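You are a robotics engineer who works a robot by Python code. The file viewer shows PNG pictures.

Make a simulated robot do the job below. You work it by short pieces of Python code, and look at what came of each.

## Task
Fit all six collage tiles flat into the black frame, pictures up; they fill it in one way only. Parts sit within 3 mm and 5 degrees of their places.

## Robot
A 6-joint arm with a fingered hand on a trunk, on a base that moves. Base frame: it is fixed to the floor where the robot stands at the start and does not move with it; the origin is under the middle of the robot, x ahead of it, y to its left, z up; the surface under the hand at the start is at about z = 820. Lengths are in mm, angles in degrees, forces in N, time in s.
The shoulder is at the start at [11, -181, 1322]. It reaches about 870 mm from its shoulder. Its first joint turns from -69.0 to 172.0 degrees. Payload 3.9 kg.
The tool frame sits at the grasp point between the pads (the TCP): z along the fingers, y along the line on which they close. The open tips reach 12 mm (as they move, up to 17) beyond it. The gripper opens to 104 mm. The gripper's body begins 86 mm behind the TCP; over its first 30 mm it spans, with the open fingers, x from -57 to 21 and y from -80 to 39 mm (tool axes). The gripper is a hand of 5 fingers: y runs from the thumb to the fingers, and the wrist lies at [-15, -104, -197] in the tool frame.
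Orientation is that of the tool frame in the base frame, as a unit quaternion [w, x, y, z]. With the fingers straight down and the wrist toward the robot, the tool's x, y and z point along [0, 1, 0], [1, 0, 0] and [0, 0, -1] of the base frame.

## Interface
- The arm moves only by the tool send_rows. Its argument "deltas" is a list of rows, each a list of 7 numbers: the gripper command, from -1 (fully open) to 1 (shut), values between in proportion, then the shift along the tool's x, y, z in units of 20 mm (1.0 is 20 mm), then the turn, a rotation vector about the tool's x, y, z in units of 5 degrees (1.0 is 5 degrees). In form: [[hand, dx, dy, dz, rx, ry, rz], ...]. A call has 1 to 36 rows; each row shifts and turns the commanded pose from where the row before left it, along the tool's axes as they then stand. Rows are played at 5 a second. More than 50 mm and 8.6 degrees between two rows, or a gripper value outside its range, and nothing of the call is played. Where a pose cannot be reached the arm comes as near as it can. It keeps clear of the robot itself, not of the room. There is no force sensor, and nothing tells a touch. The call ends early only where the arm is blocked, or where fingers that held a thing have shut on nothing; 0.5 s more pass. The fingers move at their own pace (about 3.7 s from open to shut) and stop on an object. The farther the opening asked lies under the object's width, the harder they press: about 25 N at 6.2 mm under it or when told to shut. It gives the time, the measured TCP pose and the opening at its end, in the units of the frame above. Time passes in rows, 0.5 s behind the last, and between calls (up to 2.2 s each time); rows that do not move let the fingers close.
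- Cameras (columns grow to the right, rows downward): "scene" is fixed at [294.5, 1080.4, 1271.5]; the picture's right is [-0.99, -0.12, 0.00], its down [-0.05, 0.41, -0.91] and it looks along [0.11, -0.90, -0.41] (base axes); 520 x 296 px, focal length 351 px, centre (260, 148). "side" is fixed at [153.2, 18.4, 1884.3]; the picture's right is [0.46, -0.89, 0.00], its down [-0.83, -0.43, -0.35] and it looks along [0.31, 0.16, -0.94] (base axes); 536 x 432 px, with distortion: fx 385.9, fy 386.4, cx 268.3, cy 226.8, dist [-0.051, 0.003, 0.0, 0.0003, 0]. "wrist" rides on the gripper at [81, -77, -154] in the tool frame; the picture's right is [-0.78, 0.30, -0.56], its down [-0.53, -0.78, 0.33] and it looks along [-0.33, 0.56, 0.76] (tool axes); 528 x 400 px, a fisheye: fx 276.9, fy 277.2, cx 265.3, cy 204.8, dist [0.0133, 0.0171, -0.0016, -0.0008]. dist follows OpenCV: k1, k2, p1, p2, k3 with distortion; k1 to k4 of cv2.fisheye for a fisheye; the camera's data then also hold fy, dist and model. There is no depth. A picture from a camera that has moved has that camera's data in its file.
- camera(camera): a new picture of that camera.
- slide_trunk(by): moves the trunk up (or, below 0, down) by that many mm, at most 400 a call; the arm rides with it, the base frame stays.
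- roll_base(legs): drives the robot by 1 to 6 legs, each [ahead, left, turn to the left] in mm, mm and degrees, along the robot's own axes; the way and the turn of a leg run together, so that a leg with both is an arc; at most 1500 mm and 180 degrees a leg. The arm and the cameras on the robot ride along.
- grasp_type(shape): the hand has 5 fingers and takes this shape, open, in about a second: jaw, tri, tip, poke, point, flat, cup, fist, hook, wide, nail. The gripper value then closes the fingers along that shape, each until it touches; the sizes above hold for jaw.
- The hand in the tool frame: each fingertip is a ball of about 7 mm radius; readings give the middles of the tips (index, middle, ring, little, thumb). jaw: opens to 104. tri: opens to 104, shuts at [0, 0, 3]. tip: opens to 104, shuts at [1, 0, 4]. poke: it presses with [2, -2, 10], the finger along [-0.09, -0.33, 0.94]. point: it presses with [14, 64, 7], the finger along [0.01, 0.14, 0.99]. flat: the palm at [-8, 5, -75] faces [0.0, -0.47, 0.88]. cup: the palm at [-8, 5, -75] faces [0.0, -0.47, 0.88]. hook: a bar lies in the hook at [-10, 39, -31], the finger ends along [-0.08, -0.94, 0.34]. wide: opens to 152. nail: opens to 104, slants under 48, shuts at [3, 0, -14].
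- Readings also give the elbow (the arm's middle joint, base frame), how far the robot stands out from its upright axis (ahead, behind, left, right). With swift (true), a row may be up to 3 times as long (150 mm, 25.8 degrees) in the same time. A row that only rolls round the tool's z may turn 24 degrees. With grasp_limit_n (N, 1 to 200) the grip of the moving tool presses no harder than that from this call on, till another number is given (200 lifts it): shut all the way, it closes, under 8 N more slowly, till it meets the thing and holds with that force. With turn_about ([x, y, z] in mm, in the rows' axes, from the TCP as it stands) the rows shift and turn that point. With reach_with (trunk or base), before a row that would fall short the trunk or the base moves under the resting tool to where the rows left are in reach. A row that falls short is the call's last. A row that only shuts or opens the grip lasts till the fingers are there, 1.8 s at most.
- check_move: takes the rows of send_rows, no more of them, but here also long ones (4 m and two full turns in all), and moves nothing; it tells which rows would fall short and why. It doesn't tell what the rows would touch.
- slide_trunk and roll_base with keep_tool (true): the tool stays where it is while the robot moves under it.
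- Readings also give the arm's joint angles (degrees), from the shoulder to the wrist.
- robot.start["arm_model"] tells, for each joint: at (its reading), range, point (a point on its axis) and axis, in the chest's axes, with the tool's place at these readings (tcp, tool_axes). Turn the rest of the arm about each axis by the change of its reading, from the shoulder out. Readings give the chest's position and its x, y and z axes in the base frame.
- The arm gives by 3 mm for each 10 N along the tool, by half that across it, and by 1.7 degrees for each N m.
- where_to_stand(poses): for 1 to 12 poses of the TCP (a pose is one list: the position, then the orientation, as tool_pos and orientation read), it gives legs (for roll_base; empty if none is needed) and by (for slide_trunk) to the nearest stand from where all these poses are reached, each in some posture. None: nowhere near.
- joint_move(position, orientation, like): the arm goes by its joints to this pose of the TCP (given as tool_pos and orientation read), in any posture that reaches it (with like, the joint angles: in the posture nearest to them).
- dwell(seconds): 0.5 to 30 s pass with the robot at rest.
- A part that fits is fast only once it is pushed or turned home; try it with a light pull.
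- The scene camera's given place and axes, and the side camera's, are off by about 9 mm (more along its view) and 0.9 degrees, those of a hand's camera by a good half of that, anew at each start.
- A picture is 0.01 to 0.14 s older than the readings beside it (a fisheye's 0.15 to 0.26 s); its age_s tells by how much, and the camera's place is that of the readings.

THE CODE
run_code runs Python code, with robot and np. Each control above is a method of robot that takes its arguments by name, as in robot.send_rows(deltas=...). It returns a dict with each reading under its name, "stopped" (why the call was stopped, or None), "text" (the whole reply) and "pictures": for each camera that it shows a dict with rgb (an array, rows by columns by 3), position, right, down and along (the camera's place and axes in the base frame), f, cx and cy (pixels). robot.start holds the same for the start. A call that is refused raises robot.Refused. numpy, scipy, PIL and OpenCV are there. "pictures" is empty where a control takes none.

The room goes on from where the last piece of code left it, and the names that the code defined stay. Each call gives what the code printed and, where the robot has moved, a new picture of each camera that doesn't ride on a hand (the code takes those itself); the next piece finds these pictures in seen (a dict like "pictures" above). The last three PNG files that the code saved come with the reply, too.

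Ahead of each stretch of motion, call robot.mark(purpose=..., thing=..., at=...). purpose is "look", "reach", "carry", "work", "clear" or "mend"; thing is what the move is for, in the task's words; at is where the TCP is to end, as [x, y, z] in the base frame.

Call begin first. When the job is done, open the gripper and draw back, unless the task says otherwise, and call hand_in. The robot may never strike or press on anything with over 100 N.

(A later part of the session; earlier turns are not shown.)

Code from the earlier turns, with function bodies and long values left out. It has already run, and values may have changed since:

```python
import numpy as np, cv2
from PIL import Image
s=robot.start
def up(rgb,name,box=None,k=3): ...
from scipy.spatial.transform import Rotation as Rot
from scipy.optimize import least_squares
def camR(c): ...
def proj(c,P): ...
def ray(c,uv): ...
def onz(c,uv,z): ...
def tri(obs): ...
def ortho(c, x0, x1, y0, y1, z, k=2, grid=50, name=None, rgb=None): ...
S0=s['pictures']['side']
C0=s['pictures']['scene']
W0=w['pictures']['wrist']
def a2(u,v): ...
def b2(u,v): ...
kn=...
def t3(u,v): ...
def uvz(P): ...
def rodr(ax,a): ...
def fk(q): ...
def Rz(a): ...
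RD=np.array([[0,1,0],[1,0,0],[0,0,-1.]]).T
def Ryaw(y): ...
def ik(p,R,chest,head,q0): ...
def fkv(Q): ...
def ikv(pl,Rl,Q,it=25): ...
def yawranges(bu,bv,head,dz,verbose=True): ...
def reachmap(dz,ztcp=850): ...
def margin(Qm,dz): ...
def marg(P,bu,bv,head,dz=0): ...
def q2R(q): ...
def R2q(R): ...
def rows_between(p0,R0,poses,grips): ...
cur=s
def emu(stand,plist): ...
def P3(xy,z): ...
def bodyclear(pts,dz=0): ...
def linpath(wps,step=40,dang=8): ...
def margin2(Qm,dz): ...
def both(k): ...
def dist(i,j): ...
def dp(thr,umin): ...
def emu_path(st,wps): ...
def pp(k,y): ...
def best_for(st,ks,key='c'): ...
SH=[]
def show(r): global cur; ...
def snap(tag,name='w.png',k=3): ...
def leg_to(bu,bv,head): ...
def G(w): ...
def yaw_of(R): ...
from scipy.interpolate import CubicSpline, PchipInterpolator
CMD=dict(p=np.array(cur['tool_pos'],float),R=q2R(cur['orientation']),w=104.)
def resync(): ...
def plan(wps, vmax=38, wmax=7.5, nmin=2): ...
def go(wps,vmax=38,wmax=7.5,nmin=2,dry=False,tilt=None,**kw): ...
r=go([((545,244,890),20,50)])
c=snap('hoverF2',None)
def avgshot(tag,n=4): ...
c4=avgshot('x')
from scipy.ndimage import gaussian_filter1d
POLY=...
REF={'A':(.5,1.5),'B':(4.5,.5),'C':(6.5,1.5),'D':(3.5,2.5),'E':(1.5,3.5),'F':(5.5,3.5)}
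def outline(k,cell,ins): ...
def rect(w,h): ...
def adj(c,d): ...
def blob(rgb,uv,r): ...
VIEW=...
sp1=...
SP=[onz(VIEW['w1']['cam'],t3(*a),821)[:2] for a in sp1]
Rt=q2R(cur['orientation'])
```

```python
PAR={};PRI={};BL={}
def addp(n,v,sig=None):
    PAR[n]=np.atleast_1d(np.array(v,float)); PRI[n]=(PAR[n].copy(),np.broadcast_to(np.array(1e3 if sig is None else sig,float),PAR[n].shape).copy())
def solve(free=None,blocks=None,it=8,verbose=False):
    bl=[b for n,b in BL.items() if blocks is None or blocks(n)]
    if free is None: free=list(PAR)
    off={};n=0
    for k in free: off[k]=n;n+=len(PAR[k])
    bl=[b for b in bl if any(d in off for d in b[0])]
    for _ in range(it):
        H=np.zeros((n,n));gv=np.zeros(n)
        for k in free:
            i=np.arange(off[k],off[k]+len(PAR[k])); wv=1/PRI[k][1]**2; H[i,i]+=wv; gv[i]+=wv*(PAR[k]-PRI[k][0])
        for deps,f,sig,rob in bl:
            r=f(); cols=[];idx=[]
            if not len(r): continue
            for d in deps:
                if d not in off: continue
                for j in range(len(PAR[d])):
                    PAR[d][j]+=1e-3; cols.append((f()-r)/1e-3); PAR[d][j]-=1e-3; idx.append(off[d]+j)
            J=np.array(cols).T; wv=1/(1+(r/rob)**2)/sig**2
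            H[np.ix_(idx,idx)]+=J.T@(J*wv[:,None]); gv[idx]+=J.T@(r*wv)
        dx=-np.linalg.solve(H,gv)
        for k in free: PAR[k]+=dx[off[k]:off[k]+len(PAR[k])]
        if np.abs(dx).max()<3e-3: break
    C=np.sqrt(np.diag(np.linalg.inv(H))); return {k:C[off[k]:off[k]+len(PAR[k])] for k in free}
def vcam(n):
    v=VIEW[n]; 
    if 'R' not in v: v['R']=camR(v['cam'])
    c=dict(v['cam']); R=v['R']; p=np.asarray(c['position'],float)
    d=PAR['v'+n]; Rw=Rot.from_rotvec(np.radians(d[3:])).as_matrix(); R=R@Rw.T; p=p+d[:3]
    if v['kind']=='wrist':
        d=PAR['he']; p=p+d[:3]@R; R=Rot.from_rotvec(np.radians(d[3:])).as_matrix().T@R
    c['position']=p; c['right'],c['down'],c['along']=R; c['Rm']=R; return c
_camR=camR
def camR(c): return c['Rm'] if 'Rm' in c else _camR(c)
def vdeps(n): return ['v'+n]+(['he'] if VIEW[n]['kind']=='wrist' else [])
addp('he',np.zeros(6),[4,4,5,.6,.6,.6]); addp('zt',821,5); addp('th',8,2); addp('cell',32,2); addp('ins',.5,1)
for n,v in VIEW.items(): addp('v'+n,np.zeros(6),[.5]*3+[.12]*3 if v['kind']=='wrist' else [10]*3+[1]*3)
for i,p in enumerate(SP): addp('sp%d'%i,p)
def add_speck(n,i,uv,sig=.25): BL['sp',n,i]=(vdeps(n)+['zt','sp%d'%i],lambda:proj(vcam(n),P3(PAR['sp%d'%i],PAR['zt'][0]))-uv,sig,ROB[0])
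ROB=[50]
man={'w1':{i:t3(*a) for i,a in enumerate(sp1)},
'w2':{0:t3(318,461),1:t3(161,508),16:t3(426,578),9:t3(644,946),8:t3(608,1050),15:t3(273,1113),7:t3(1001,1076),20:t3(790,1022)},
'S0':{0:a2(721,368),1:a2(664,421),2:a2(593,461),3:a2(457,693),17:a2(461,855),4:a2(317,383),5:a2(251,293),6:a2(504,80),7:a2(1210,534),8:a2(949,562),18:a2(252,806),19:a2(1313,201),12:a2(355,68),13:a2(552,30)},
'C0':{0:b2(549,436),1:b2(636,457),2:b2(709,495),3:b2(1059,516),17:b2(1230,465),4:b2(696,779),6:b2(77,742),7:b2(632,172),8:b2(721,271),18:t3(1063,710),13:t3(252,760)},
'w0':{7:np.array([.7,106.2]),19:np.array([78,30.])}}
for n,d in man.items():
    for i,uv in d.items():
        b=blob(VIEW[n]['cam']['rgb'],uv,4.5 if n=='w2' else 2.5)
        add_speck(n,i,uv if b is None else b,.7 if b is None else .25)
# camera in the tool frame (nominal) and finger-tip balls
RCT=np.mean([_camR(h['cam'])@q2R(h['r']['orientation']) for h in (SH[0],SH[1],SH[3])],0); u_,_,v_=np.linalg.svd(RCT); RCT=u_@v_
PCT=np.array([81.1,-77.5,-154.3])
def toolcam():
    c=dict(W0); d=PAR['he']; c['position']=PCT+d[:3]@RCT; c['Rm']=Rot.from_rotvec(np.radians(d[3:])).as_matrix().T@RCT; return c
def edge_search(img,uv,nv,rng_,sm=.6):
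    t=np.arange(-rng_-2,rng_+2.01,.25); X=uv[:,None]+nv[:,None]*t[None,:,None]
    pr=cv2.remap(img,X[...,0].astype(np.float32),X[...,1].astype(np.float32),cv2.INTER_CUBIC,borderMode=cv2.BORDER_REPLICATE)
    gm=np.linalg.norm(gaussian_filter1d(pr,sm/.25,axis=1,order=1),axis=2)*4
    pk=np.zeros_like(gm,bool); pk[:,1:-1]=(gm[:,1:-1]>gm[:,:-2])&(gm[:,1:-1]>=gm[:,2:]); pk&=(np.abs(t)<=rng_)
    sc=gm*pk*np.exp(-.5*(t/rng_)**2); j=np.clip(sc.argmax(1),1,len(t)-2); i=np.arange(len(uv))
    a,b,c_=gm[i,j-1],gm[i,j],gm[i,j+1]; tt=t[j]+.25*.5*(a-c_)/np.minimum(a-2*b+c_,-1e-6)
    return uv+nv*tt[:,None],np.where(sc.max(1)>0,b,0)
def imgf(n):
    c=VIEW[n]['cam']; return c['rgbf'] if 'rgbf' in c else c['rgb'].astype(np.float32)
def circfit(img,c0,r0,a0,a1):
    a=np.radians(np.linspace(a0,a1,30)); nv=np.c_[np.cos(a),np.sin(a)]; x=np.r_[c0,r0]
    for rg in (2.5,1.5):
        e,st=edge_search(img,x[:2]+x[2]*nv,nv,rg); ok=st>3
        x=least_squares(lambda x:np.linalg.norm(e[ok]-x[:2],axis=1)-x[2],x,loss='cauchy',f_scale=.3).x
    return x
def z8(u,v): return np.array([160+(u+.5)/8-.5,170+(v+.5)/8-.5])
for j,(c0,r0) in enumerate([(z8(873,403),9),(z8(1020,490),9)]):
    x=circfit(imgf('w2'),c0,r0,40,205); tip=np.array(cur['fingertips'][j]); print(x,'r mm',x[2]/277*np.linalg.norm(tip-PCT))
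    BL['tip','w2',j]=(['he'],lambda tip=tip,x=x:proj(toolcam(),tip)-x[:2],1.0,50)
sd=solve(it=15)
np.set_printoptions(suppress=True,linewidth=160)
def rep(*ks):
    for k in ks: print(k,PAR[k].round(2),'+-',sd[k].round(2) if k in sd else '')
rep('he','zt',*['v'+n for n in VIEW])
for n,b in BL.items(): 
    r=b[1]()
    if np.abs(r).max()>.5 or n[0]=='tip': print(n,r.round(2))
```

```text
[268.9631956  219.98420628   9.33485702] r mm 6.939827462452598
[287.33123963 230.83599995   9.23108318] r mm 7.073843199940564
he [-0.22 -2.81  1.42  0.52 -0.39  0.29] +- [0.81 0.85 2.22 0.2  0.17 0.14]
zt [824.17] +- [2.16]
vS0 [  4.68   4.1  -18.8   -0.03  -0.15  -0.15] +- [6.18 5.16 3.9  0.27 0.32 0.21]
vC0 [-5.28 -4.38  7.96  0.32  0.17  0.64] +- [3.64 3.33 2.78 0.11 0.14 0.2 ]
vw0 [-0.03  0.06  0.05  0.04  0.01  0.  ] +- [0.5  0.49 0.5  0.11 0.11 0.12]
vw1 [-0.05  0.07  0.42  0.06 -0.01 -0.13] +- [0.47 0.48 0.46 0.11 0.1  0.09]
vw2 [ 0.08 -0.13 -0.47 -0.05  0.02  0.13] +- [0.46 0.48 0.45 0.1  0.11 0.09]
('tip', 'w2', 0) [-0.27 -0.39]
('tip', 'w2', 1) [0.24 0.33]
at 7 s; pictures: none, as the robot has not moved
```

```python
def fit2(A,B):
    A=np.array(A,float);B=np.array(B,float);a=A-A.mean(0);b=B-B.mean(0)
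    th=np.degrees(np.arctan2((a[:,0]*b[:,1]-a[:,1]*b[:,0]).sum(),(a*b).sum())); t=B.mean(0)-Rz(th)[:2,:2]@A.mean(0)
    return np.r_[t,th],np.abs(A@Rz(th)[:2,:2].T+t-B).max()
clk={'A':{0:(654,423),5:(577,362),4:(632,314),2:(692,324)},'B':{0:(348,274),1:(343,233),3:(222,216),4:(120,236),7:(191,306)},
'C':{0:(126,654),7:(257,620),6:(313,817),5:(184,861),4:(162,793)},'D':{3:(883,1177),4:(927,1158),1:(810,1109)},
'E':{0:(299,528),1:(252,494),2:(0,0)},'F':{0:(668,774),1:(626,883),2:(783,950),3:(797,898),5:(717,797)}}
clk['E']={0:(252,494),1:(299,528),2:(408,405),3:(324,343),4:(247,414)}
cw=vcam('w1')
for k,d in clk.items():
    O,_=outline(k,32,.5); x,e=fit2([O[i] for i in d],[onz(cw,t3(*a),PAR['zt'][0]+8)[:2] for a in d.values()]); print(k,x.round(1),e.round(1)); addp('t'+k,x)
O,_=rect(226,130); cs=vcam('S0')
x,e=fit2(O,[onz(cs,a2(*a),PAR['zt'][0]+13)[:2] for a in [(808,877),(1222,929),(1242,699),(842,652)]]); print(x,e)
addp('fr',x); addp('fin',[226,130],5); addp('frim',16,3); addp('fh',13,3); addp('fb',4,2)
KR={'A':11.5,'B':11,'C':11.5,'D':12,'E':11,'F':9}; KH={'A':26,'B':27,'C':26,'D':18,'E':24,'F':21}
for k,uv in {'A':(690,349),'B':(211,258),'C':(246,711),'D':(902,1103),'E':(337,420),'F':(729,890)}.items():
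    a,b=kn[k]; P,e=tri([(cs,a2(*a)),(vcam('C0'),b2(*b)),(cw,t3(*uv))]); t=PAR['t'+k]
    loc=Rz(-t[2])[:2,:2]@(P[:2]-t[:2]); print(k,P.round(1),'local',loc.round(1),'h',(P[2]-PAR['zt'][0]).round(1)); addp('k'+k,loc,1)
# an object = (kind, pose parameter, mode); mode: table / frame / tool
def obj_T(o):
    k,pn,mode=o; x=PAR[pn]
    if mode=='table': return Rz(x[2]),np.array([x[0],x[1],PAR['zt'][0]])
    if mode=='frame': return Rz(x[2]),np.array([x[0],x[1],PAR['zt'][0]+PAR['fb'][0]])
    if mode=='free': return Rot.from_rotvec(np.radians([x[4],x[5],0])).as_matrix()@Rz(x[2]),x[[0,1,3]]
    if mode=='tool': return RD.T@Rot.from_rotvec(np.radians([x[4],x[5],0])).as_matrix()@Rz(x[2]),RD.T@x[[0,1,3]]
def obj_pts(o,ring,e,t,top):
    k=o[0]
    if k=='fr':
        wi=PAR['fin']; O=np.stack([rect(*wi)[0],rect(*(wi+2*PAR['frim'][0]))[0]]); A=O[ring,e];B=O[ring,(e+1)%4]
        z=np.where(top,PAR['fh'][0],np.where(ring==0,PAR['fb'][0],0))
    else:
        O,_=outline(k,PAR['cell'][0],PAR['ins'][0]); A=O[e];B=O[(e+1)%len(O)]; z=top*PAR['th'][0]
    R,p=obj_T(o); return np.c_[A+(B-A)*t[:,None],z]@R.T+p
def obj_deps(o): return [o[1]]+(['zt'] if o[2] in('table','frame') else [])+(['fin','frim','fh','fb'] if o[0]=='fr' else ['cell','ins','th']+(['fb'] if o[2]=='frame' else []))
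def ocam(n,o): return toolcam() if o[2]=='tool' else vcam(n)
def hullmask(m,uv): 
    uv=uv[np.abs(uv).max(1)<3000]
    if len(uv)>2: cv2.fillConvexPoly(m,cv2.convexHull(np.round(uv).astype(np.int32)),1)
CIRC=np.c_[np.cos(np.linspace(0,2*np.pi,25)),np.sin(np.linspace(0,2*np.pi,25))]
def knob_pts(o):
    k=o[0]; R,p=obj_T(o); c_=PAR['k'+k]+KR[k]*CIRC; z=PAR['th'][0]
    return np.r_[np.c_[c_,np.full(25,z)],np.c_[c_,np.full(25,z+KH[k])]]@R.T+p
def handmask(n):
    v=VIEW[n]; m=np.zeros(v['cam']['rgb'].shape[:2],np.uint8)
    if v['kind']!='wrist': return m
    cv2.fillPoly(m,[np.array([(340,157),(375,153),(440,200),(505,262),(528,258),(528,400),(420,400),(390,365),(373,320),(340,337),(305,347),(283,335),(275,310),(290,275),(310,252),(327,240),(327,225),(335,215)])],1)
    tc=toolcam(); ft=np.array(v['r']['fingertips']); u=proj(tc,ft)
    for j,(base,mid,rr) in {0:((338,175),(300,178),14),1:((338,190),(312,200),14),4:((300,320),(280,322),19)}.items():
        mid=np.array(mid,float)
        if j<2: mid=mid+[.25*(32-ft[j,1]),.15*(32-ft[j,1])]
        hullmask(m,np.r_[u[j]+(rr-3)*CIRC,mid+rr*CIRC,np.array(base)+(rr+4)*CIRC])
    return m
def add_edges(n,o,rng_=2.5,sig=.5,minstr=5,step=3.):
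    v=VIEW[n]; c=ocam(n,o); k=o[0]; m=handmask(n)
    for o2 in v['objs']:
        if o2[0]=='fr': continue
        hullmask(m,proj(ocam(n,o2),knob_pts(o2)))
        if o2[2] in('tool','free') and o2!=o:
            ne=len(POLY[o2[0]]); e=np.repeat(np.arange(ne),8); t=np.tile(np.arange(8)/8,ne)
            for top in (0,.5,1): cv2.fillPoly(m,[np.round(proj(ocam(n,o2),obj_pts(o2,e*0,e,t,e*0+top))).astype(np.int32)],1)
    m=cv2.dilate(m,np.ones((5,5),np.uint8)); S=[]
    R,p=obj_T(o)
    for ring in ((0,1) if k=='fr' else (0,)):
        O,N=rect(*(PAR['fin']+2*ring*PAR['frim'][0])) if k=='fr' else outline(k,32,.5)
        if k=='fr' and ring==0: N=-N
        for e in range(len(O)):
            if (k,ring,e) in v.get('skip',()): continue
            L=np.linalg.norm(O[(e+1)%len(O)]-O[e]); t=np.arange(3,L-2.9,step)/L; E=np.full(len(t),e); RI=np.full(len(t),ring)
            Pt=obj_pts(o,RI,E,t,E*0+1);Pb=obj_pts(o,RI,E,t,E*0); ut=proj(c,Pt);ub=proj(c,Pb)
            d=proj(c,obj_pts(o,RI,E,t+.01,E*0+1))-ut; d/=np.linalg.norm(d,axis=1,keepdims=True); nv=np.c_[-d[:,1],d[:,0]]
            vis=(c['position']-Pt)@(R@np.r_[N[e],0])>0; wd=np.abs(((ut-ub)*nv).sum(1))
            for top,uv,ok in ((1,ut,~vis|(wd>3.5)),(0,ub,vis&(wd>3.))):
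                if top==0 and ((k=='fr' and ring==1) or (k,ring,e,0) in v.get('skip',())): continue
                H,W=m.shape; ok=ok&(uv[:,0]>3)&(uv[:,0]<W-4)&(uv[:,1]>3)&(uv[:,1]<H-4)&(((Pt-c['position'])@camR(c)[2])>0)
                if v['kind']=='wrist': ok&=np.hypot(uv[:,0]-265,uv[:,1]-205)<305
                ok[ok]&=m[uv[ok,1].round().astype(int),uv[ok,0].round().astype(int)]==0
                if 'filt' in v: ok&=v['filt'](o,ring,top,Pt if top else Pb,R@np.r_[N[e],0],vis)
                if ok.sum()<2: continue
                q,st=edge_search(imgf(n),uv[ok],nv[ok],rng_); g_=st>minstr
                S.append(np.c_[RI[ok],E[ok],t[ok],np.full(ok.sum(),top),q,nv[ok]][g_])
    BL.pop(('e',n,k),None)
    if not S: return
    S=np.concatenate(S); v.setdefault('S',{})[k]=S
    if len(S): BL['e',n,k]=((['he'] if o[2]=='tool' else vdeps(n))+obj_deps(o),lambda:((proj(ocam(n,o),obj_pts(o,S[:,0].astype(int),S[:,1].astype(int),S[:,2],S[:,3]))-S[:,4:6])*S[:,6:8]).sum(1),sig,.4)
def overlay(n,name,box=None,k=3,dots=True):
    v=VIEW[n]; rgb=v['cam']['rgb']; box=box or (0,0,rgb.shape[1],rgb.shape[0])
    im=cv2.resize(rgb[box[1]:box[3],box[0]:box[2]],None,fx=k,fy=k,interpolation=cv2.INTER_CUBIC); T=lambda u:np.round(((u-box[:2]+.5)*k-.5)*16).astype(np.int32)
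    for o in v['objs']:
        ne=4 if o[0]=='fr' else len(POLY[o[0]]); e=np.repeat(np.arange(ne),16); t=np.tile(np.arange(16)/16,ne)
        for ring in ((0,1) if o[0]=='fr' else (0,)):
            cv2.polylines(im,[T(proj(ocam(n,o),obj_pts(o,e*0+ring,e,t,e*0+1)))],True,(0,255,255),1,cv2.LINE_AA,4)
        if dots and ('e',n,o[0]) in BL:
            for u,r in zip(T(v['S'][o[0]][:,4:6]),BL['e',n,o[0]][1]()): cv2.circle(im,tuple(u.tolist()),28,(255,255,0) if abs(r)<.5 else (255,0,255),-1,cv2.LINE_AA,4)
    Image.fromarray(im).save(name)
OB={k:(k,'t'+k,'table') for k in 'ABCDEF'}; OB['fr']=('fr','fr','table')
for n in VIEW: VIEW[n]['objs']=list(OB.values())
for rg in (2.5,1.5,1.2):
    for n in VIEW:
        for o in VIEW[n]['objs']: add_edges(n,o,rg,sig=.5 if n[0]=='w' else 1.2,step=3 if n[0]=='w' else 6)
    sd=solve(it=5)
rep('he','zt','th','cell','ins','fin','frim','fh','fb','fr',*['t'+k for k in 'ABCDEF'],*['v'+n for n in VIEW])
overlay('w1','a.png',(20,50,330,400),4); overlay('w2','b.png',(0,0,400,400),3)
```

```text
A [591.5 563.2 135.9] 2.7
B [ 303.4  600.7 -160.6] 3.6
C [332.7 350.5  12.6] 0.9
D [623.2 100.8   3.4] 2.8
E [377.3 493.   51.3] 0.7
F [549.8 243.3 -33.8] 0.7
[381.27892078 113.78358685 -69.96736746] 2.3240728899772307
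A [590.6 562.3 857.9] local [-0.   1.2] h 33.8
B [301.5 599.7 850.6] local [2.1 0.4] h 26.5
C [332.2 350.8 857.7] local [-0.5  0.4] h 33.5
D [622.9  99.8 851.4] local [-0.4 -1. ] h 27.3
E [376.8 492.7 855.4] local [-0.5  0.2] h 31.2
F [548.4 243.2 849.3] local [-1.2 -0.8] h 25.2
he [-0.23 -3.1   1.64  0.45 -0.4   0.26] +- [0.64 0.72 1.96 0.15 0.11 0.12]
zt [824.08] +- [1.91]
th [8.83] +- [0.16]
cell [31.85] +- [0.12]
ins [0.41] +- [0.07]
fin [223.33 128.1 ] +- [1.14 0.88]
frim [16.12] +- [0.43]
fh [15.34] +- [0.48]
fb [4.] +- [2.]
fr [381.74 113.67 -70.22] +- [1.24 0.82 0.18]
tA [591.75 562.53 135.28] +- [1.96 1.31 0.31]
tB [ 302.89  599.58 -160.66] +- [1.87 1.5  0.28]
tC [332.   351.02  13.07] +- [1.4  0.89 0.26]
tD [624.14  99.     5.13] +- [1.49 1.02 0.37]
tE [377.58 492.94  51.84] +- [1.65 1.15 0.39]
tF [549.84 242.99 -33.66] +- [1.41 0.72 0.2 ]
vS0 [  6.55   4.78 -18.03  -0.08  -0.06  -0.15] +- [4.61 4.01 3.33 0.21 0.24 0.18]
vC0 [-5.67 -5.09  8.04  0.35  0.12  0.66] +- [3.21 2.82 2.31 0.08 0.1  0.17]
vw0 [-0.02  0.12  0.09  0.08  0.    0.01] +- [0.5  0.49 0.49 0.1  0.11 0.11]
vw1 [-0.2   0.12  0.53  0.06 -0.04 -0.16] +- [0.45 0.47 0.45 0.09 0.09 0.09]
vw2 [ 0.22 -0.24 -0.62 -0.07  0.03  0.17] +- [0.44 0.47 0.43 0.08 0.1  0.09]
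at 7 s; pictures: a.png, b.png
```

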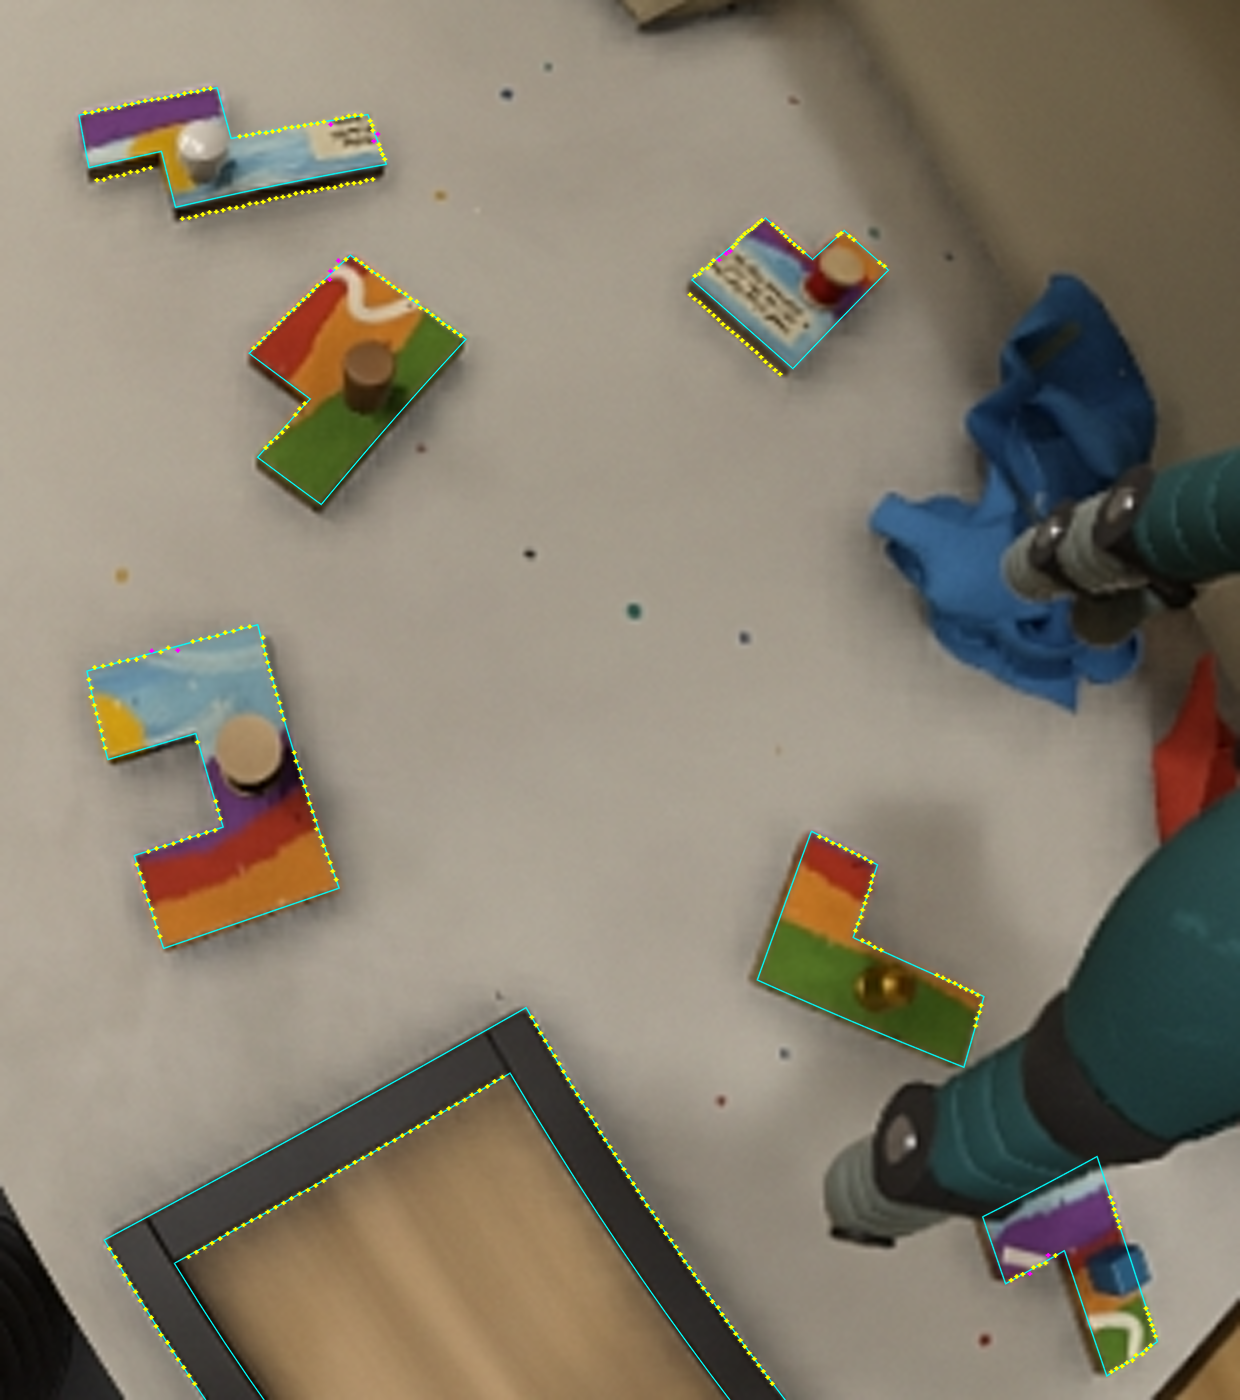

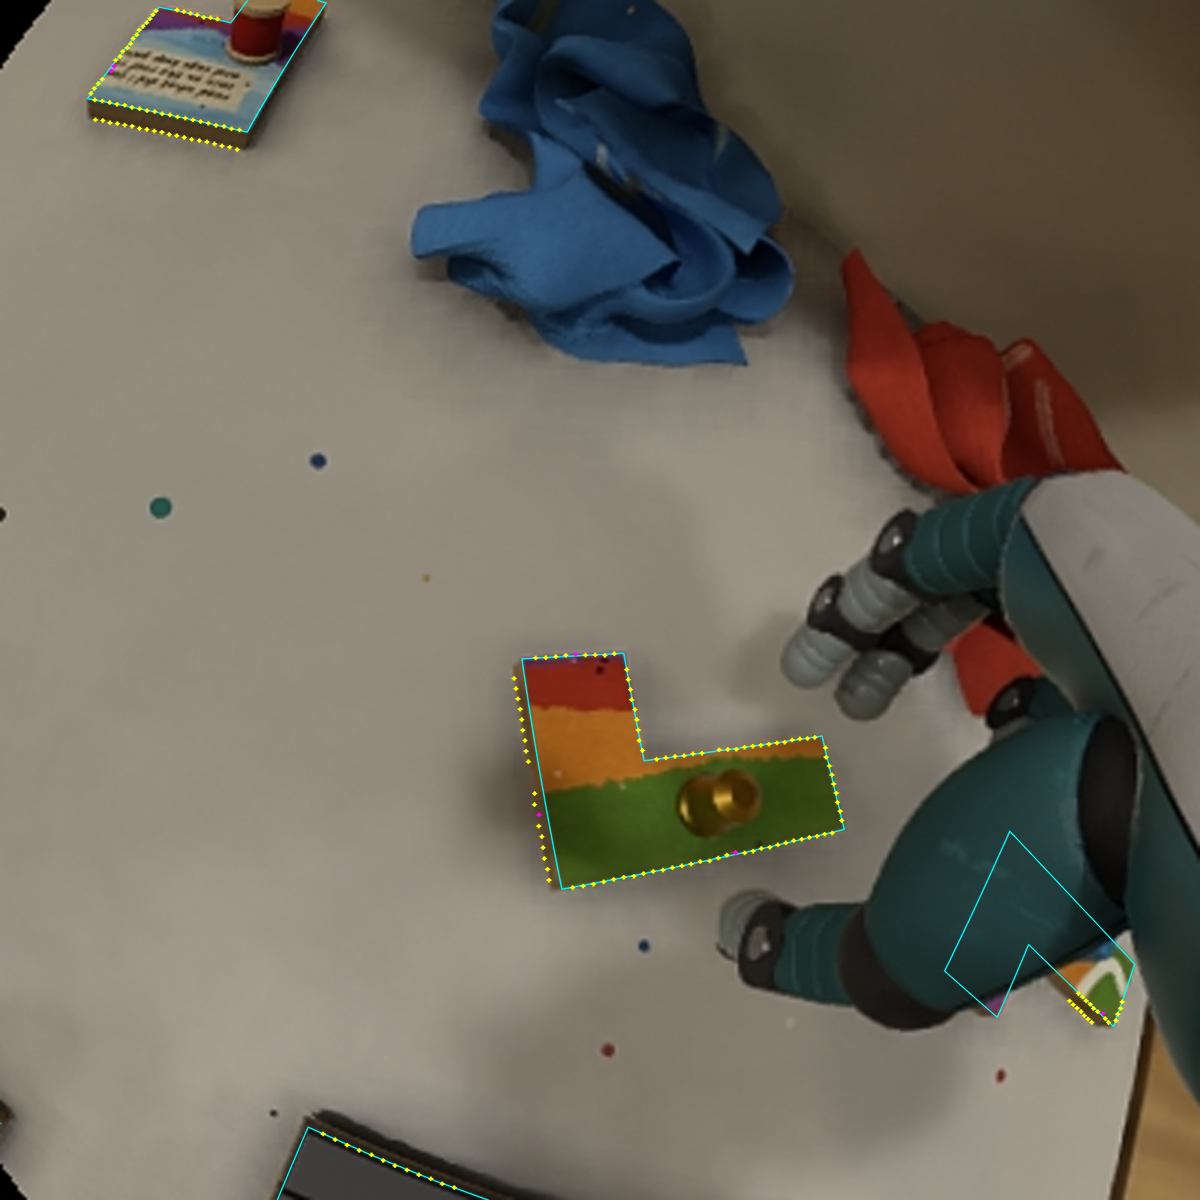

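```python
PRI['cell']=(np.array([32.]),np.array([.02]))
for k in 'ABCDEF': addp('k'+k,[0,0],.01)
sd=solve(it=5); rep('he','zt','th','cell','ins','fin','frim','fh','fb','fr','tF','vw1','vw2')
cw=vcam('w2'); t=PAR['tF']; z0=PAR['zt'][0]+PAR['th'][0]
def rings(n,k,prof,box,kk,o=None):
    o=o or OB[k]; R,p=obj_T(o); c=ocam(n,o); rgb=VIEW[n]['cam']['rgb']
    if np.isscalar(box):
        u=proj(c,R@[0,0,PAR['th'][0]+10]+p).round().astype(int); box=(max(u[0]-box,0),max(u[1]-box,0),u[0]+box,u[1]+box)
    im=cv2.resize(rgb[box[1]:box[3],box[0]:box[2]],None,fx=kk,fy=kk,interpolation=cv2.INTER_CUBIC); im=(255*(im/255.)**.7).astype(np.uint8); im0=im.copy()
    for r_,h in prof:
        u=proj(c,np.c_[r_*CIRC,np.full(25,PAR['th'][0]+h)]@R.T+p); cv2.polylines(im,[np.round(((u-box[:2]+.5)*kk-.5)*16).astype(np.int32)],True,(0,255,255),1,cv2.LINE_AA,4)
    return np.hstack([im0,im])
prof=[(8.5,0),(8.5,2),(7,12),(.3,19)]
Image.fromarray(np.vstack([rings('w2','F',prof,25,12),rings('C0','F',prof,10,30)])).save('a.png')
x=circfit(imgf('w2'),z8(678,762),9,-90,80); d=ray(cw,x[:2]); pc=cw['position']; tt=((t[:2]-pc[:2])@d[:2])/(d[:2]@d[:2]); print(x,pc+d*tt,'h',pc[2]+d[2]*tt-z0,'r',x[2]/277*tt)
```

```text
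he [-0.38 -3.24  1.78  0.43 -0.36  0.27] +- [0.62 0.71 1.96 0.15 0.11 0.12]
zt [823.26] +- [1.76]
th [8.83] +- [0.16]
cell [32.] +- [0.02]
ins [0.45] +- [0.06]
fin [223.88 128.41] +- [1.04 0.83]
frim [16.14] +- [0.43]
fh [15.4] +- [0.48]
fb [4.] +- [2.]
fr [381.73 113.49 -70.26] +- [1.24 0.81 0.18]
tF [550.35 242.96 -33.69] +- [1.34 0.72 0.2 ]
vw1 [-0.27  0.1   0.72  0.07 -0.02 -0.15] +- [0.44 0.47 0.42 0.09 0.09 0.09]
vw2 [ 0.3  -0.18 -0.78 -0.05  0.03  0.17] +- [0.43 0.46 0.4  0.08 0.1  0.09]
[244.45848233 265.27663153   9.31852112] [550.26796182 242.80032633 849.35222221] h 17.2662306279542 r 7.679916978691245
at 7 s; pictures: a.png
```

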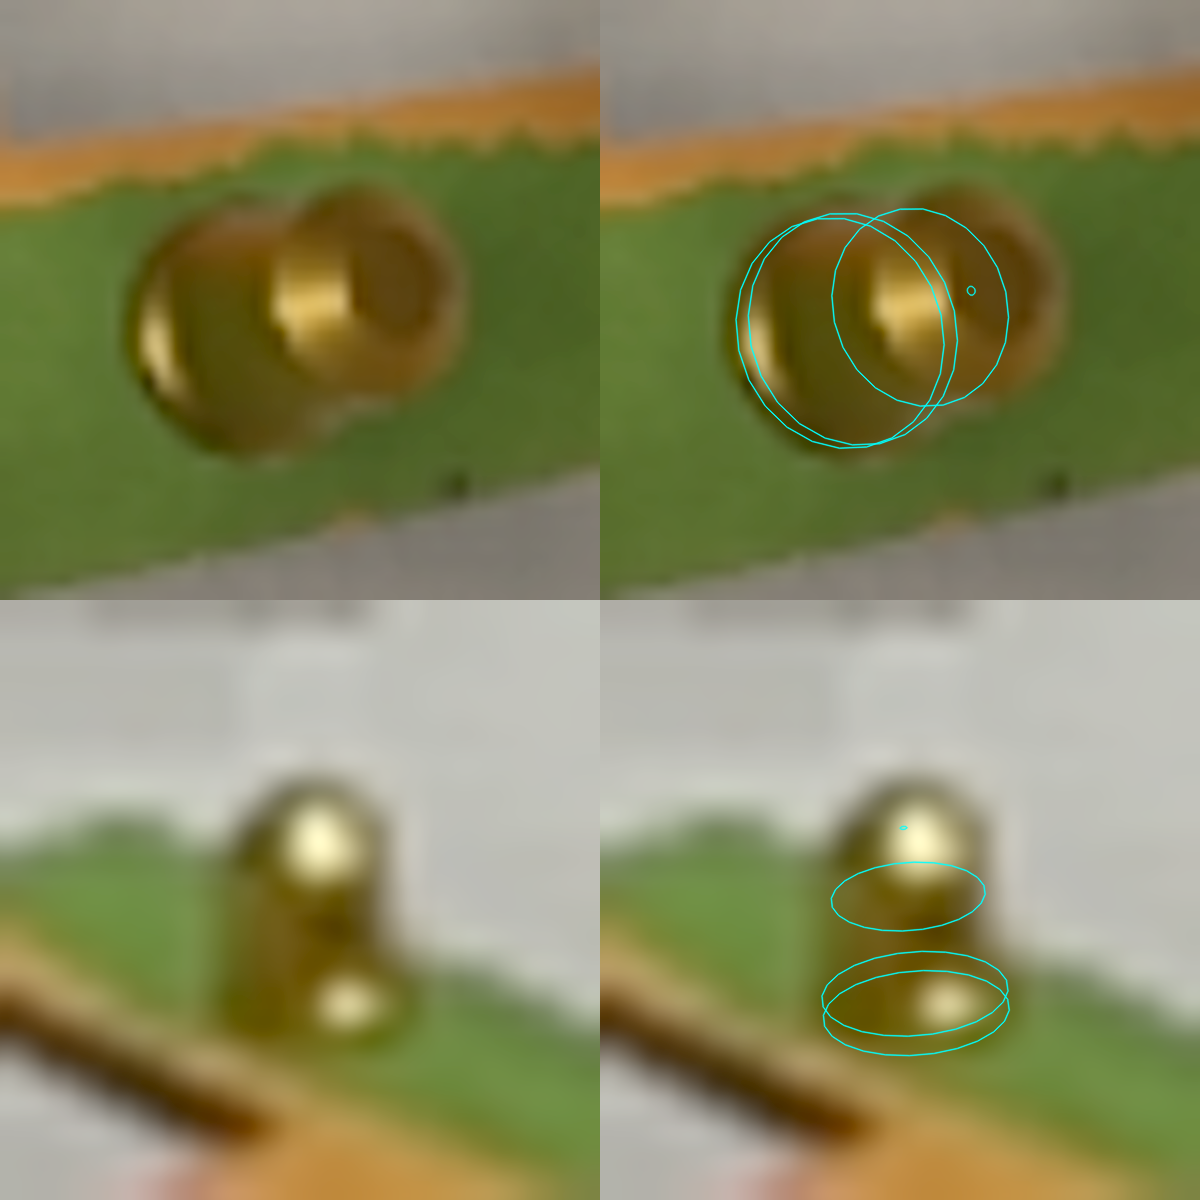

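```python
def toolpose(n):
    c=vcam(n); tc=toolcam(); R=c['Rm'].T@tc['Rm']; return c['position']-R@tc['position'],R
VN=[2]
def newview(tag,objs=None,fit=True,free=(),rngs=(3,1.5,1.2)):
    VN[0]+=1; n='w%d'%VN[0]; c=avgshot(tag,3)
    VIEW[n]=dict(cam=c,kind='wrist',r=cur,tag=tag,objs=list(OB.values()) if objs is None else objs,cmd=(CMD['p'].copy(),CMD['R'].copy())); addp('v'+n,np.zeros(6),[.6]*3+[.15]*3)
    if fit: fitview(n,free,rngs)
    return n
def add_specks(n,tol):
    c=vcam(n); m=handmask(n)
    for o in VIEW[n]['objs']:
        ne=4 if o[0]=='fr' else len(POLY[o[0]]); e=np.repeat(np.arange(ne),8); t=np.tile(np.arange(8)/8,ne)
        for top in (0,1): cv2.fillPoly(m,[np.round(proj(ocam(n,o),obj_pts(o,e*0+(o[0]=='fr'),e,t,e*0+top))).astype(np.int32)],1)
        if o[0]!='fr': hullmask(m,proj(ocam(n,o),knob_pts(o)))
    m=cv2.dilate(m,np.ones((9,9),np.uint8)); cnt=0
    for i in range(len(SP)):
        BL.pop(('sp',n,i),None); P=P3(PAR['sp%d'%i],PAR['zt'][0]); u=proj(c,P)
        if not(4<u[0]<523 and 4<u[1]<395) or m[int(u[1]),int(u[0])]: continue
        r_=max(2.5,3.2*277/np.linalg.norm(P-c['position'])); b=blob(imgf(n),u,r_)
        if b is not None and np.linalg.norm(b-u)<tol: add_speck(n,i,b); cnt+=1
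    return cnt
ROB[0]=.7
def fitview(n,free=(),rngs=(3,1.5,1.2)):
    global sd
    for rg in rngs:
        ns=add_specks(n,rg+1)
        for o in VIEW[n]['objs']: add_edges(n,o,rg)
        sd=solve(free=['v'+n]+list(free),it=6)
    p,R=toolpose(n); cp,cR=VIEW[n]['cmd']
    print(n,VIEW[n]['tag'],'specks',ns,{k[2]:(len(b[1]()),float(np.median(np.abs(b[1]())).round(2))) for k,b in BL.items() if k[:2]==('e',n)})
    print('  vis tool',p.round(2),'yaw %.2f'%yaw_of(R),'tilt',np.degrees(R[:2,2]).round(2),'| vis-cmd',(p-cp).round(2),'%.2f'%((yaw_of(R)-yaw_of(cR)+180)%360-180),'| vis-read',(p-VIEW[n]['r']['tool_pos']).round(2)); rep('v'+n,*free)
KR['F']=10;KH['F']=22
p,R=toolpose('w2'); print(p,yaw_of(R))
tgt=P3(PAR['tF'][:2],846)-Ryaw(20)@[-.4,.6,0]
off=CMD['p']-p; print(tgt,off)
robot.mark(purpose='reach',thing='green L collage tile',at=[float(a) for a in tgt.round()])
r=go([(tgt+off+[0,0,22],20,40),(tgt+off,20,30)],vmax=18)
print(r['fingertips'])
n=newview('atF'); overlay(n,'a.png',None,3)
```

```text
[542.71834933 243.28367058 891.09975924] 19.91290501863923
[549.64788661 243.13014169 846.        ] [ 2.28165067  0.71632942 -1.09975924]
t 8.0 pos [550.3, 243.6, 846.4] yaw 19.70 zaxis [ 0.0021 -0.0039 -1.    ] w 28.8 stopped None base [-78.3, 68.5, 53.6] q [15.1, 16.2, 0.0, 80.4, -4.9, -64.4, 35.1] chestz 1321.7
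5 rows; cmd [551.93 243.85 844.9 ] err [-1.63 -0.25  1.5 ]
[[8.4, 22.1, 4.6], [-8.6, 22.0, 3.5], [-25.2, -7.4, -55.0], [-35.9, -8.0, -62.6], [0.6, -20.8, 2.9]]
cam pos [(np.float64(450.1), np.float64(291.3), np.float64(1000.0)), (np.float64(450.1), np.float64(291.3), np.float64(1000.0))] diff 4.65
w3 atF specks 7 {'A': (30, 0.08), 'D': (13, 0.19), 'F': (77, 0.13)}
  vis tool [549.22 243.23 847.75] yaw 19.50 tilt [-0.04 -0.07] | vis-cmd [-2.71 -0.62  2.85] -0.50 | vis-read [-1.08 -0.37  1.35]
vw3 [-0.9   2.69  2.05  0.04  0.01 -0.18] +- [0.28 0.17 0.19 0.03 0.09 0.04]
at 8 s; pictures: scene, side, a.png
```

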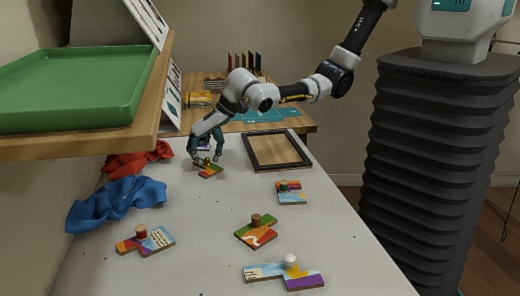

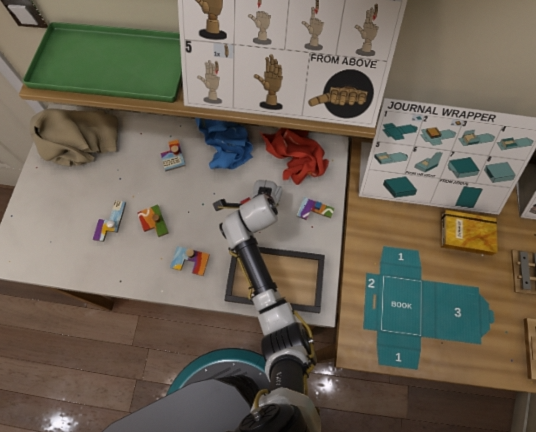

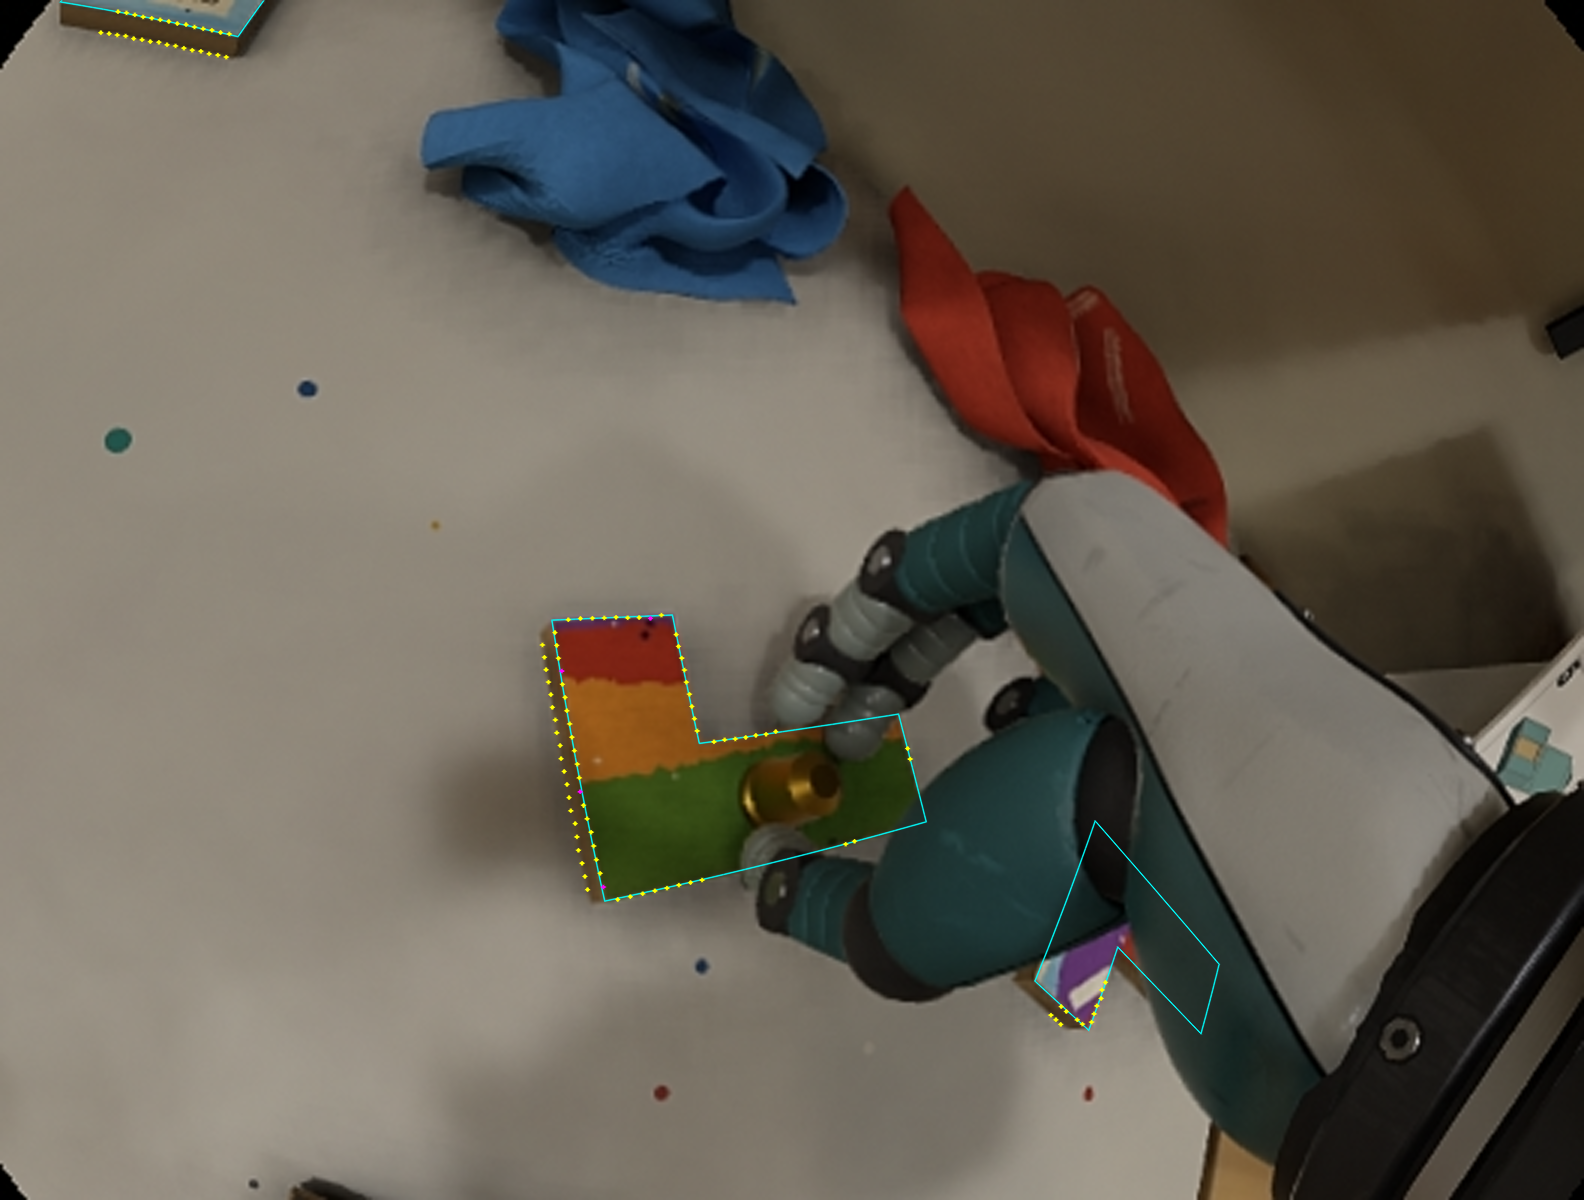

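```python
def from_reading(v):
    c=v['cam']; c.setdefault('pos_raw',np.array(c['position'])); Rt=_camR(c).T@RCT
    c['position']=np.array(v['r']['tool_pos'])+Rt@PCT
    return (c['pos_raw']-c['position']).round(2),np.degrees(Rot.from_matrix(Rt@q2R(v['r']['orientation']).T).as_rotvec()).round(2)
for n,v in VIEW.items():
    if v['kind']=='wrist': print(n,from_reading(v)); PAR['v'+n][:3]=0
def newview(tag,objs=None,fit=True,free=(),rngs=(3,1.5,1.2)):
    VN[0]+=1; n='w%d'%VN[0]; c=avgshot(tag,3)
    VIEW[n]=dict(cam=c,kind='wrist',r=cur,tag=tag,objs=list(OB.values()) if objs is None else objs,cmd=(CMD['p'].copy(),CMD['R'].copy())); addp('v'+n,np.zeros(6),[.5]*3+[.15]*3)
    print('raw cam - reading',from_reading(VIEW[n]))
    if fit: fitview(n,free,rngs)
    return n
sd=solve(it=6)
n=newview('atF2')
sd=solve(it=6); rep('he','zt','th','ins','tF',*['v'+n for n in VIEW if n[0]=='w'])
for n in ('w2','w3','w4'): p,R=toolpose(n); print(n,p.round(2),yaw_of(R).round(2),'knob base in tool',(R.T@(P3(PAR['tF'],PAR['zt'][0]+PAR['th'][0])-p)).round(2))
r=robot.camera(camera='wrist'); print({k:v for k,v in r.items() if k!='pictures'},r['pictures']['wrist']['age_s'])
```

```text
w0 (array([-0.71,  0.24,  0.01]), array([ 0.06, -0.02,  0.04]))
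w1 (array([-1.24,  0.02, -0.03]), array([-0.08, -0.05, -0.08]))
w2 (array([-0.57, -0.5 ,  0.47]), array([ 0.03, -0.01,  0.04]))
w3 (array([ 0.02, -2.86, -0.65]), array([ 0.12,  0.15, -0.02]))
cam pos [(np.float64(450.1), np.float64(291.3), np.float64(1000.0)), (np.float64(450.1), np.float64(291.3), np.float64(1000.0))] diff 2.05
raw cam - reading (array([ 0.02, -2.86, -0.65]), array([ 0.12,  0.15, -0.02]))
w4 atF2 specks 7 {'A': (30, 0.08), 'D': (13, 0.15), 'F': (76, 0.13)}
  vis tool [550.11 243.62 847.13] yaw 19.53 tilt [-0.   -0.11] | vis-cmd [-1.82 -0.22  2.23] -0.47 | vis-read [-0.19  0.02  0.73]
vw4 [-0.12  0.28  0.69  0.   -0.02 -0.15] +- [0.26 0.17 0.18 0.03 0.09 0.04]
he [-0.4  -3.45  2.17  0.38 -0.35  0.3 ] +- [0.59 0.67 1.86 0.14 0.09 0.11]
zt [821.76] +- [1.6]
th [8.94] +- [0.1]
ins [0.41] +- [0.05]
tF [551.72 243.16 -33.64] +- [1.2  0.65 0.17]
vw0 [-0.03  0.04  0.02  0.03  0.02 -0.  ] +- [0.49 0.49 0.49 0.09 0.11 0.11]
vw1 [-0.36  0.13  0.35  0.07  0.02 -0.07] +- [0.42 0.47 0.39 0.08 0.08 0.07]
vw2 [ 0.52 -0.5  -1.19 -0.05  0.    0.25] +- [0.36 0.33 0.31 0.07 0.09 0.07]
vw3 [-0.08  0.19  0.5   0.   -0.01 -0.12] +- [0.38 0.34 0.33 0.07 0.11 0.08]
vw4 [-0.08  0.19  0.48  0.   -0.02 -0.12] +- [0.35 0.33 0.31 0.07 0.1  0.08]
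w2 [543.64 243.6  890.26] 19.99 knob base in tool [-2.99  7.47 59.56]
w3 [550.15 243.59 846.92] 19.56 knob base in tool [-0.91  1.34 16.22]
w4 [550.16 243.59 846.91] 19.56 knob base in tool [-0.9   1.34 16.21]
{'stopped': None, 'text': 'taken', 'taken': ''} 0.179
at 8 s; pictures: none, as the robot has not moved
```

```python
def grip(w,d=(0,0,0),n0=0,**kw):
    d=np.array(d,float); rows=[]
    if np.abs(d).max()>0: rows.append([G(w)]+list(map(float,CMD['R'].T@d/20))+[0,0,0])
    rows+=[[G(w),0,0,0,0,0,0]]*(1+n0)
    r=robot.send_rows(deltas=rows,**kw); CMD['p']=CMD['p']+d; CMD['w']=w; show(r); print(r['fingertips']); return r
r=grip(0,Ryaw(20)@[-.7,0,1.5],grasp_limit_n=12)
print(r['text'].split('\n')[:5])
addp('hF0',np.r_[PAR['tF'],PAR['zt'][0],0,0],[5,5,10,1,2,2]); OB['F']=('F','hF0','free')
n=newview('gripF',free=['hF0'],rngs=(5,3,1.5,1.2)); overlay(n,'a.png',(150,160,350,340),6)
```

```text
t 9.0 pos [550.2, 243.7, 845.4] yaw 19.70 zaxis [ 0.0021 -0.0039 -1.    ] w 8.4 stopped None base [-78.3, 68.5, 53.6] q [15.2, 16.2, 0.0, 80.2, -4.9, -64.3, 35.1] chestz 1321.7
[[8.7, 7.6, 4.4], [-8.7, 11.0, 5.4], [-25.2, -7.4, -55.0], [-36.2, -8.5, -61.7], [0.6, -14.9, 2.5]]
['clock: 9.0', 'tool_pos: [550.2, 243.7, 845.4]', 'orientation: [0.002, 0.576, 0.818, -0.001]', 'gripper_width: 8.4', 'shape: tri']
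cam pos [(np.float64(449.8), np.float64(292.9), np.float64(999.0)), (np.float64(449.8), np.float64(292.9), np.float64(999.0))] diff 2.54
raw cam - reading (array([-0.03, -1.57, -0.48]), array([ 0.05,  0.08, -0.03]))
w5 gripF specks 7 {'A': (30, 0.06), 'D': (15, 0.24), 'F': (69, 0.09)}
  vis tool [550.51 243.81 845.49] yaw 19.56 tilt [ 0.1 -0.1] | vis-cmd [-1.66  0.62  2.09] -0.44 | vis-read [0.31 0.11 0.09]
vw5 [ 0.24  0.09  0.06  0.08 -0.06 -0.11] +- [0.28 0.2  0.18 0.04 0.09 0.04]
hF0 [550.76 242.64 -34.25 821.76   0.16   0.13] +- [0.42 0.18 0.37 0.7  0.82 0.73]
at 9 s; pictures: scene, side, a.png
```

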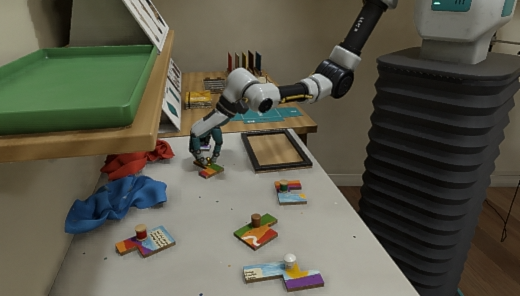

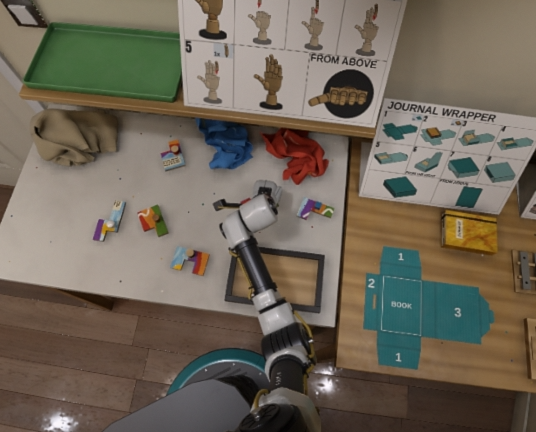

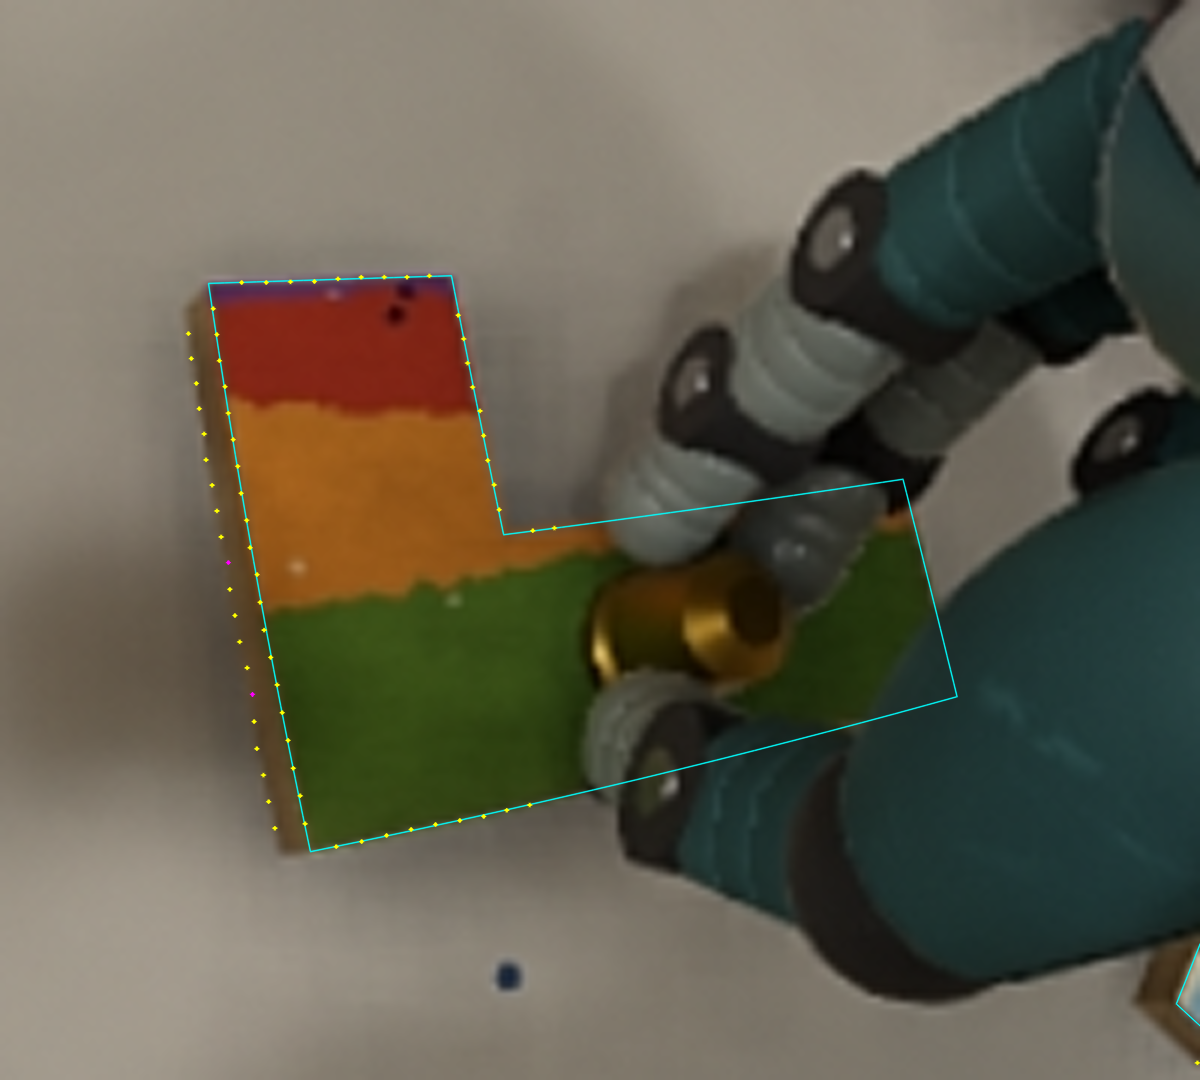

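```python
addp('hF1',np.r_[PAR['tF'],PAR['zt'][0],0,0],[5,5,10,1,2,2]); OB['F']=('F','hF1','free')
n=newview('gripF',free=['hF1'],rngs=(6,5,3,1.5,1.2)); overlay(n,'a.png',(150,160,350,340),6)
r=robot.check_move(deltas=[[1,0,0,0,0,0,0]]); print(r['text'])
```

```text
cam pos [(np.float64(449.8), np.float64(292.9), np.float64(999.0)), (np.float64(449.8), np.float64(292.9), np.float64(999.0))] diff 1.41
raw cam - reading (array([-0.03, -1.57, -0.48]), array([ 0.05,  0.08, -0.03]))
w6 gripF specks 7 {'A': (30, 0.08), 'D': (14, 0.24), 'F': (69, 0.11)}
  vis tool [550.5  243.81 845.48] yaw 19.55 tilt [ 0.09 -0.1 ] | vis-cmd [-1.67  0.62  2.08] -0.45 | vis-read [0.3  0.11 0.08]
vw6 [ 0.25  0.09  0.06  0.08 -0.06 -0.11] +- [0.28 0.2  0.18 0.04 0.09 0.04]
hF1 [550.72 242.64 -34.27 821.76   0.15   0.2 ] +- [0.42 0.18 0.37 0.7  0.82 0.73]
every row is in reach
fingertips at the last pose, as now bent (base frame): [[554.0, 253.0, 841.0], [563.0, 238.0, 841.0], [552.0, 217.0, 900.0], [555.0, 206.0, 906.0], [536.0, 237.0, 842.0]]
at 9 s; pictures: scene, side, a.png
```

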